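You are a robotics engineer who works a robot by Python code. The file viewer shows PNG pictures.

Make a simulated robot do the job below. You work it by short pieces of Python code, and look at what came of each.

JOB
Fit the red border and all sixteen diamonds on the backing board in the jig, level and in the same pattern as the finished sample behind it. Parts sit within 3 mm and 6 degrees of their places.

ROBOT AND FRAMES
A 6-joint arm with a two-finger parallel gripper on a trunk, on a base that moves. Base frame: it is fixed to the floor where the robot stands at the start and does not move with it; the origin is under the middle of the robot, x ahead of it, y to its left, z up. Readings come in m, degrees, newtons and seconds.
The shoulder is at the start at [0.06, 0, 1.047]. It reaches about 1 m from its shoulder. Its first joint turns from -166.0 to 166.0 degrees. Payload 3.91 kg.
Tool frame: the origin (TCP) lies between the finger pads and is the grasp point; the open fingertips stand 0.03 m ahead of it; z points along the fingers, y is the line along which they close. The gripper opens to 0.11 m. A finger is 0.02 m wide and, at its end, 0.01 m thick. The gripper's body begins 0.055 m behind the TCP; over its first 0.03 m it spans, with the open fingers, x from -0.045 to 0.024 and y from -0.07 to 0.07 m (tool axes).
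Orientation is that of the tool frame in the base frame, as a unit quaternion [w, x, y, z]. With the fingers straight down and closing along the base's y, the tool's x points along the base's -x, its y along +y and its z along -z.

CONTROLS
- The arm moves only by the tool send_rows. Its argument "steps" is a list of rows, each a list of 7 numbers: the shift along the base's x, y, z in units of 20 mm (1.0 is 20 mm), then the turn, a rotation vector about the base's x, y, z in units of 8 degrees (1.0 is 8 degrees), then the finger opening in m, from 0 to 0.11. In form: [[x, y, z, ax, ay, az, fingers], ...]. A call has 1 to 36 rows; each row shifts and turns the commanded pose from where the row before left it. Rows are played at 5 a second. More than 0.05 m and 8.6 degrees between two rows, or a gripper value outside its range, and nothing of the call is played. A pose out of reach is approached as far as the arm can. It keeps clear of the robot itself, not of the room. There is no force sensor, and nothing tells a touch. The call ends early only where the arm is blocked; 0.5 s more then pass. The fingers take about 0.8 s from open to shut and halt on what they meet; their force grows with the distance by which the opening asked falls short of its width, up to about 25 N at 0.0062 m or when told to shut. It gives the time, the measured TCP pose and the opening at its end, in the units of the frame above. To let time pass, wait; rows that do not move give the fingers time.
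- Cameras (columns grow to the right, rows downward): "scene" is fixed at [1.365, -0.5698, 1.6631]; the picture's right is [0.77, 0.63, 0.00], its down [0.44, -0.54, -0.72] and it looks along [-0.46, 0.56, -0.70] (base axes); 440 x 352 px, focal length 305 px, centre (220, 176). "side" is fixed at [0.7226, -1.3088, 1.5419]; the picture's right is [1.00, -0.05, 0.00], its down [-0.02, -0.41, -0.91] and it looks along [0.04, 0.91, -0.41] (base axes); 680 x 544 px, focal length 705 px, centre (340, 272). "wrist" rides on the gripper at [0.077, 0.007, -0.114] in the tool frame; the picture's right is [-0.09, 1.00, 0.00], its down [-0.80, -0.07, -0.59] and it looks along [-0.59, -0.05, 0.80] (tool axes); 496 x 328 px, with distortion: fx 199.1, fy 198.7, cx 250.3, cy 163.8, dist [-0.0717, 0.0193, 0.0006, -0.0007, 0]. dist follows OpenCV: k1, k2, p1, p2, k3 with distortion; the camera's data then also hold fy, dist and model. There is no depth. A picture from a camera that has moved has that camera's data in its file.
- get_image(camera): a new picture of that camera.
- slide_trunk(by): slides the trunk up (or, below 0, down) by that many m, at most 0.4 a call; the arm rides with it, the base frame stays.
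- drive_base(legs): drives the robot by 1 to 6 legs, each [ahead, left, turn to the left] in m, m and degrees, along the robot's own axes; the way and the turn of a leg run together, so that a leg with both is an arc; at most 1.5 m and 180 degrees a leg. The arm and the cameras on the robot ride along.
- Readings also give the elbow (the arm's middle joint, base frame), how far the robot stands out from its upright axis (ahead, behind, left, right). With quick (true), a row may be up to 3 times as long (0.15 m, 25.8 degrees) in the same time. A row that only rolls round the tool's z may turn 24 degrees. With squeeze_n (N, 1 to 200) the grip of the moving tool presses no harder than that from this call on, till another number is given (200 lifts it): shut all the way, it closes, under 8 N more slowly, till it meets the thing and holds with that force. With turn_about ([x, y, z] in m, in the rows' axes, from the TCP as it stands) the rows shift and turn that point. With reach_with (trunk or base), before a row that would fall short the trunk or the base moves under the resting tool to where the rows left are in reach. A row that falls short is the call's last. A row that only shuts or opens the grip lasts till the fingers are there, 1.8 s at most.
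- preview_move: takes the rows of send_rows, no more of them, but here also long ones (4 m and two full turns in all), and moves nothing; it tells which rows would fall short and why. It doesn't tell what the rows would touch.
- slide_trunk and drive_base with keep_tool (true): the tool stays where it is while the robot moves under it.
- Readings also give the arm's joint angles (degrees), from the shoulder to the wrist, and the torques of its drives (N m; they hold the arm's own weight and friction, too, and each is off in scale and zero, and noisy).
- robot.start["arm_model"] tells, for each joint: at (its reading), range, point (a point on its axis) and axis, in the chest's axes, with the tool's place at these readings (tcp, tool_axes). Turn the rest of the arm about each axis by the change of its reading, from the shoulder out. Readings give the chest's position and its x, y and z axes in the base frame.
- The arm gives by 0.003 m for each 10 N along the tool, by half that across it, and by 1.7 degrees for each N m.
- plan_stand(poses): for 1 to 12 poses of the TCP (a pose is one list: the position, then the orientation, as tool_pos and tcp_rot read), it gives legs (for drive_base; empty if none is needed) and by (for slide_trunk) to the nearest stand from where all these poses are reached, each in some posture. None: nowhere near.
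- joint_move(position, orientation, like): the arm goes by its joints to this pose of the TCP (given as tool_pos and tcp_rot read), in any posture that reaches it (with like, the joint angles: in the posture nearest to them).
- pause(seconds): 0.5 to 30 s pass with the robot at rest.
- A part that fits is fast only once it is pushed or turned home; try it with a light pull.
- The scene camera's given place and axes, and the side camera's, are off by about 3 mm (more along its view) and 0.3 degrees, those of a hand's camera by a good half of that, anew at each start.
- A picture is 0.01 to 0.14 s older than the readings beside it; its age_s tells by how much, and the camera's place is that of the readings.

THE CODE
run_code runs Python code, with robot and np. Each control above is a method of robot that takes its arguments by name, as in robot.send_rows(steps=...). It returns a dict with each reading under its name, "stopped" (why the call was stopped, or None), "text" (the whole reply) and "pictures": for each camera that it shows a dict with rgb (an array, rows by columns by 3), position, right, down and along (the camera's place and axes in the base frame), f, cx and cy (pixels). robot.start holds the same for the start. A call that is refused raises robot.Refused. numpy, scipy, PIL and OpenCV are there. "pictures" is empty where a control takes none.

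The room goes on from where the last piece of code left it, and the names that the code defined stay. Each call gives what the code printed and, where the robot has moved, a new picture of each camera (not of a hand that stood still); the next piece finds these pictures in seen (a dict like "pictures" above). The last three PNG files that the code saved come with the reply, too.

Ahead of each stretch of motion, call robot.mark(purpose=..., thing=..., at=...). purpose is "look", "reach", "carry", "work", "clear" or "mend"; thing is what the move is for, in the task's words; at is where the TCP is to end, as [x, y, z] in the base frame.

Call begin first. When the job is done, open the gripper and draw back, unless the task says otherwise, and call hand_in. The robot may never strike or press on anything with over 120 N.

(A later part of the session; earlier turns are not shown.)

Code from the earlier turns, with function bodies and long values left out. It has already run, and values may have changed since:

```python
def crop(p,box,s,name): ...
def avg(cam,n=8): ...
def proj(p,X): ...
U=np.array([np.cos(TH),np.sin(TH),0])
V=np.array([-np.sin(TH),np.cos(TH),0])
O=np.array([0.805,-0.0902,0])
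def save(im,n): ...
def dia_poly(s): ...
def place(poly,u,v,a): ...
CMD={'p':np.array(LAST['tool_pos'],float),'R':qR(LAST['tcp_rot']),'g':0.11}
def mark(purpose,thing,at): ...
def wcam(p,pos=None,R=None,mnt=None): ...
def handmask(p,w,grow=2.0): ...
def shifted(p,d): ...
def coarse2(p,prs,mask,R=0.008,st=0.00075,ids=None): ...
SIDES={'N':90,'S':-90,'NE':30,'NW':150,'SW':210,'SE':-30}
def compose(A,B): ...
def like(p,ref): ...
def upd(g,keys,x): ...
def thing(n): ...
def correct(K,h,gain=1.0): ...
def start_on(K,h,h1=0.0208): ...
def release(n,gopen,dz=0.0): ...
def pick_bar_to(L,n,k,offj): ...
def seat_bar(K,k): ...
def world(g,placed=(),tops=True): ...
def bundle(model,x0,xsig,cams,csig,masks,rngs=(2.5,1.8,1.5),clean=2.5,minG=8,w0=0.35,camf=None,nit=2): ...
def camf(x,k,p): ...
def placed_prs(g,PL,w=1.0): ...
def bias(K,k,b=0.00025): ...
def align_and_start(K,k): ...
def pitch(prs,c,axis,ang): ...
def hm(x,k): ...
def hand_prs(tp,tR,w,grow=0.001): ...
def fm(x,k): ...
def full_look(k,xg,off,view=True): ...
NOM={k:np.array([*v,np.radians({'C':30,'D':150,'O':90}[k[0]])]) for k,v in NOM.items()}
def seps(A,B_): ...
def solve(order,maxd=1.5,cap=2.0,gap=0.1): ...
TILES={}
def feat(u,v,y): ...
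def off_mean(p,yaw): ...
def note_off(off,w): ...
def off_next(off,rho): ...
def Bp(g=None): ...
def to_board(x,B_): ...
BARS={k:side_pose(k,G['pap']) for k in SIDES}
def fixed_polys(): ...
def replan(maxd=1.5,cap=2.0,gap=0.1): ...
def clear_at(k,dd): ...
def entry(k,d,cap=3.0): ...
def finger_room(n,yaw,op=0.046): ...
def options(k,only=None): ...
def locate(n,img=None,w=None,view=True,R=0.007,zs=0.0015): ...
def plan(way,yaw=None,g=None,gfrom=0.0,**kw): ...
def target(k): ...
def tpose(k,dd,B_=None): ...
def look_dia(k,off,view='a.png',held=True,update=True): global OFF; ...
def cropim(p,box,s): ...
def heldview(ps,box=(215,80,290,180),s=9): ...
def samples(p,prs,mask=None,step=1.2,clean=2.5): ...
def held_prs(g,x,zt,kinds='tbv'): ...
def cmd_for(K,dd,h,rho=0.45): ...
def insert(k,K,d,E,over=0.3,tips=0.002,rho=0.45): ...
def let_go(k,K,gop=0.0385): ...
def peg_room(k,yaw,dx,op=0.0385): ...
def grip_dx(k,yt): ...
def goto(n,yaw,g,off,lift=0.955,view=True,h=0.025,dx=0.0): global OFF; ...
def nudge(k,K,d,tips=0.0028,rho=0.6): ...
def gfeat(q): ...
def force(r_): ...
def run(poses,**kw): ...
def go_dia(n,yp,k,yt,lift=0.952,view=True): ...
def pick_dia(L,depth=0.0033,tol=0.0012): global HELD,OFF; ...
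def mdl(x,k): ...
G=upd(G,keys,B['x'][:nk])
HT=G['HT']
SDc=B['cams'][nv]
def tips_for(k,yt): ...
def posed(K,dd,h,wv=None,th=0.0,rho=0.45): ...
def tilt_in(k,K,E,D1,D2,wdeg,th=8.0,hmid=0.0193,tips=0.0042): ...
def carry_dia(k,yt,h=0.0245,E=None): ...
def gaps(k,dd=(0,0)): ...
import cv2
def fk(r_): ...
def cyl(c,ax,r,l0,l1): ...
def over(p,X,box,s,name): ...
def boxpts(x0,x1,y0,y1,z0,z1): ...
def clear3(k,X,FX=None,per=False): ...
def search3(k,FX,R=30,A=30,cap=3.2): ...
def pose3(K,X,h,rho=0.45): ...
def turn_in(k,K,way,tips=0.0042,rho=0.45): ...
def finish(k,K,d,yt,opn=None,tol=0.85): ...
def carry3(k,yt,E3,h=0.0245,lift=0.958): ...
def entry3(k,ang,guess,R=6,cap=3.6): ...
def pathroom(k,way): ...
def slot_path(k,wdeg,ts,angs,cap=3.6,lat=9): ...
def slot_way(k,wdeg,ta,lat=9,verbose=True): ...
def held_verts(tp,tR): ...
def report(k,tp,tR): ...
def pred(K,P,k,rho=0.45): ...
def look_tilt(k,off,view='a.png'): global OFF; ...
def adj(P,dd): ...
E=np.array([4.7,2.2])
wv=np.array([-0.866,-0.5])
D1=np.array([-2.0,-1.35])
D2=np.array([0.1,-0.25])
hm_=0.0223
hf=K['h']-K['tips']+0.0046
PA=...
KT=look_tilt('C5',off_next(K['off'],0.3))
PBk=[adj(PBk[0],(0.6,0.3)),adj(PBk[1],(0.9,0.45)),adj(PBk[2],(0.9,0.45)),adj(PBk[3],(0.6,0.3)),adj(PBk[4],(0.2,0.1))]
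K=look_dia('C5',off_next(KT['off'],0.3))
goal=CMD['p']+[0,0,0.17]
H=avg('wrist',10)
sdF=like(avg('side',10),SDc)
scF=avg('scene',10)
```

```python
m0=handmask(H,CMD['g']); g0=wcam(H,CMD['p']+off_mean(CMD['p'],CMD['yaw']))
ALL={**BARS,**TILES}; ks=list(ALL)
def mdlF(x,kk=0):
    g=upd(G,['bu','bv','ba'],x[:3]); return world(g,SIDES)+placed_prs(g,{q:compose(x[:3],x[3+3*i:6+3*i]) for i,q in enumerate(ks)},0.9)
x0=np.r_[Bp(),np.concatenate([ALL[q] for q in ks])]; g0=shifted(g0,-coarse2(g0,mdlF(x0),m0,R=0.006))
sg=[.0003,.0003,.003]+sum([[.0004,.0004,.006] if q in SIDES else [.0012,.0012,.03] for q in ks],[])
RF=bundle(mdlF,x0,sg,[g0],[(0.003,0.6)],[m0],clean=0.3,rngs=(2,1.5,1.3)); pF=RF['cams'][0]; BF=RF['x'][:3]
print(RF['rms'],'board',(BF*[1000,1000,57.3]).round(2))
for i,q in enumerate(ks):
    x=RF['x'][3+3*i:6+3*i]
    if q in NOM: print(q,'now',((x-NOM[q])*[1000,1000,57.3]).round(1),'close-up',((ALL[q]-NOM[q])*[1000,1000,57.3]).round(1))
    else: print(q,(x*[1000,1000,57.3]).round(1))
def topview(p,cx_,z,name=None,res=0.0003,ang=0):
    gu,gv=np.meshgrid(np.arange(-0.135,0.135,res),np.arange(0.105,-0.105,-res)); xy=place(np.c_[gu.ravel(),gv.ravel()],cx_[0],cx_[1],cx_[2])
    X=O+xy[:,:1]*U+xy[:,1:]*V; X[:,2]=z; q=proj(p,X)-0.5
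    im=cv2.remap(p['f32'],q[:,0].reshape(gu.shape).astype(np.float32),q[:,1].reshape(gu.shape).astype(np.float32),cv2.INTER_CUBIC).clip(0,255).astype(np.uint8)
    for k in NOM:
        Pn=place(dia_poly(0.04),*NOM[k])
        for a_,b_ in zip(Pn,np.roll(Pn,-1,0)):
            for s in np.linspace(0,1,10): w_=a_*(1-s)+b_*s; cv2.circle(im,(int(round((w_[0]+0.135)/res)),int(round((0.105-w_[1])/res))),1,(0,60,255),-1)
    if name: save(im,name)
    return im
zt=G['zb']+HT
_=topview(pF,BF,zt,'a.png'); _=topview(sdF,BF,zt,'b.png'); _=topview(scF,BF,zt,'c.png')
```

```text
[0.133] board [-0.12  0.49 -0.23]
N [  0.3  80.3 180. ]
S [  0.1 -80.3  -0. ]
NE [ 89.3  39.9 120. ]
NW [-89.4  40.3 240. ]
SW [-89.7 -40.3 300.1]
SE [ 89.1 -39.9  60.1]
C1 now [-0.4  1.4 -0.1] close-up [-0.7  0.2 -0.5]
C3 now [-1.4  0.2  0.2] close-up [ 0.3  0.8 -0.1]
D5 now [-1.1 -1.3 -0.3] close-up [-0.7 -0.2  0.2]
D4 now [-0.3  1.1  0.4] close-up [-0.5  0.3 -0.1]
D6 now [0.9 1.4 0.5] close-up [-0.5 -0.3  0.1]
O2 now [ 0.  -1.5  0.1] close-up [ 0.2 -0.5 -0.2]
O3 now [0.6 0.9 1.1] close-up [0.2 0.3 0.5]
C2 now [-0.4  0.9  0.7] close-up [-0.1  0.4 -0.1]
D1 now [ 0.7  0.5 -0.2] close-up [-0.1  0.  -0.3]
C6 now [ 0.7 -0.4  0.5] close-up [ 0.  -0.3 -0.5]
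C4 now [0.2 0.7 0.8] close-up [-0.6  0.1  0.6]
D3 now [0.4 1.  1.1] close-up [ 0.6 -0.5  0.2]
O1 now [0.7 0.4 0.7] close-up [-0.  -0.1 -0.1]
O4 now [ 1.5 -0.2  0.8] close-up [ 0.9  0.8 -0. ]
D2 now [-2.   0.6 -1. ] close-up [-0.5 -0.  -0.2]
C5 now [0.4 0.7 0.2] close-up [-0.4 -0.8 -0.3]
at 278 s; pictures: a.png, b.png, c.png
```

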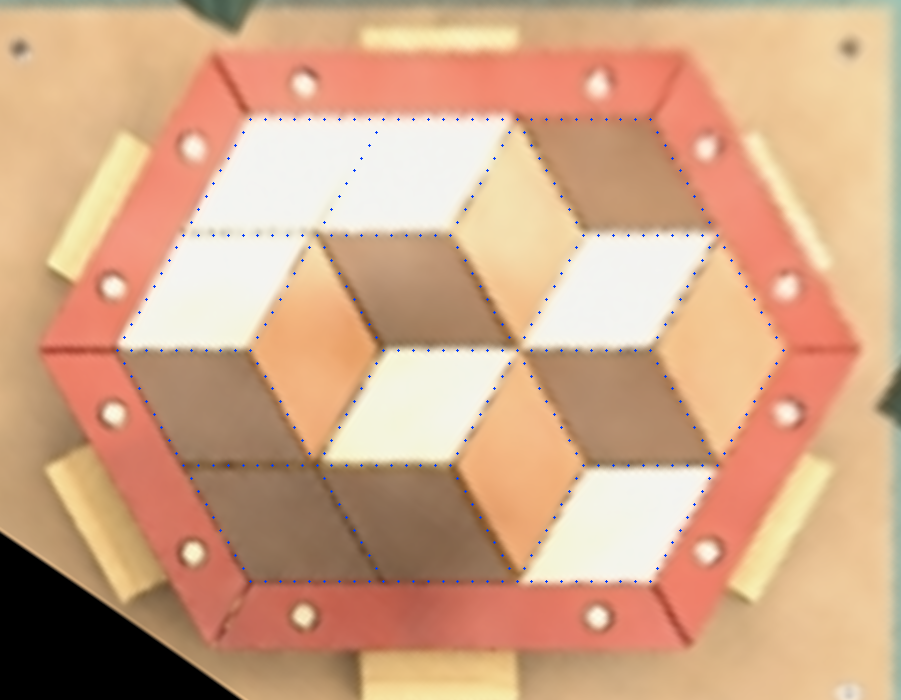

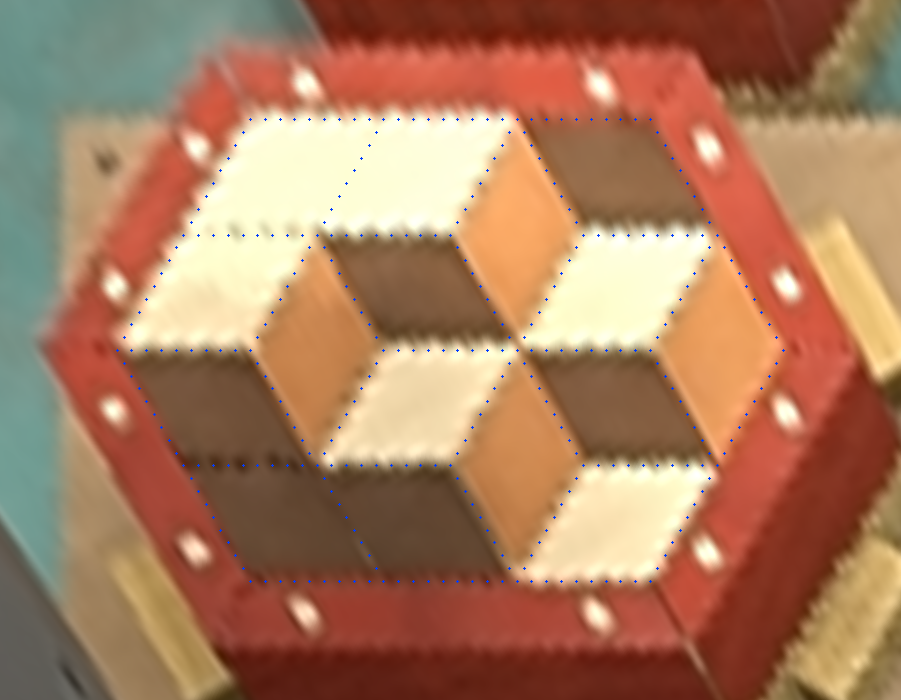

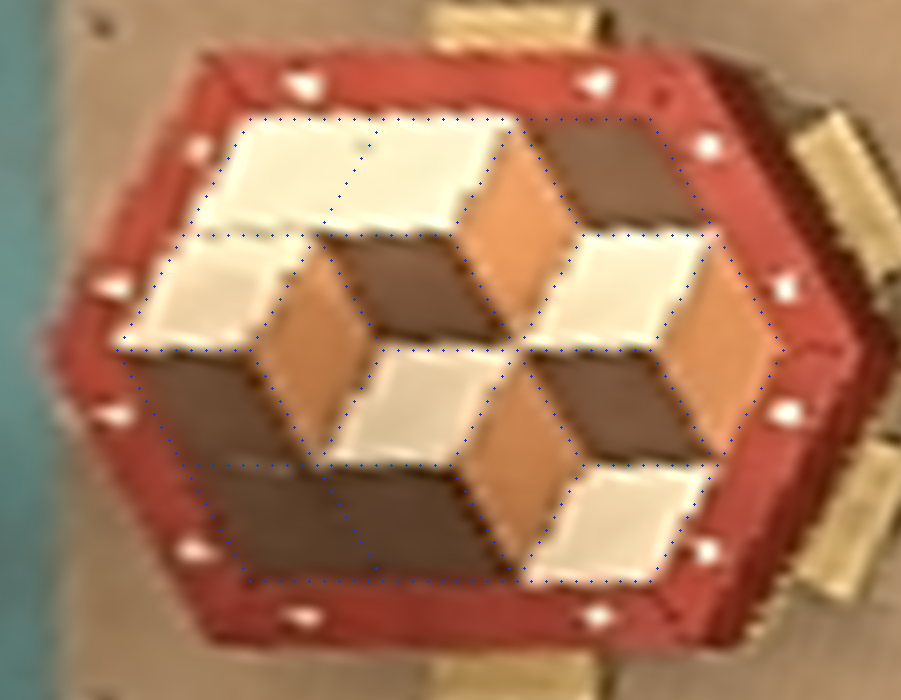

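Request:
hand_in()

```text
Handed in.
```

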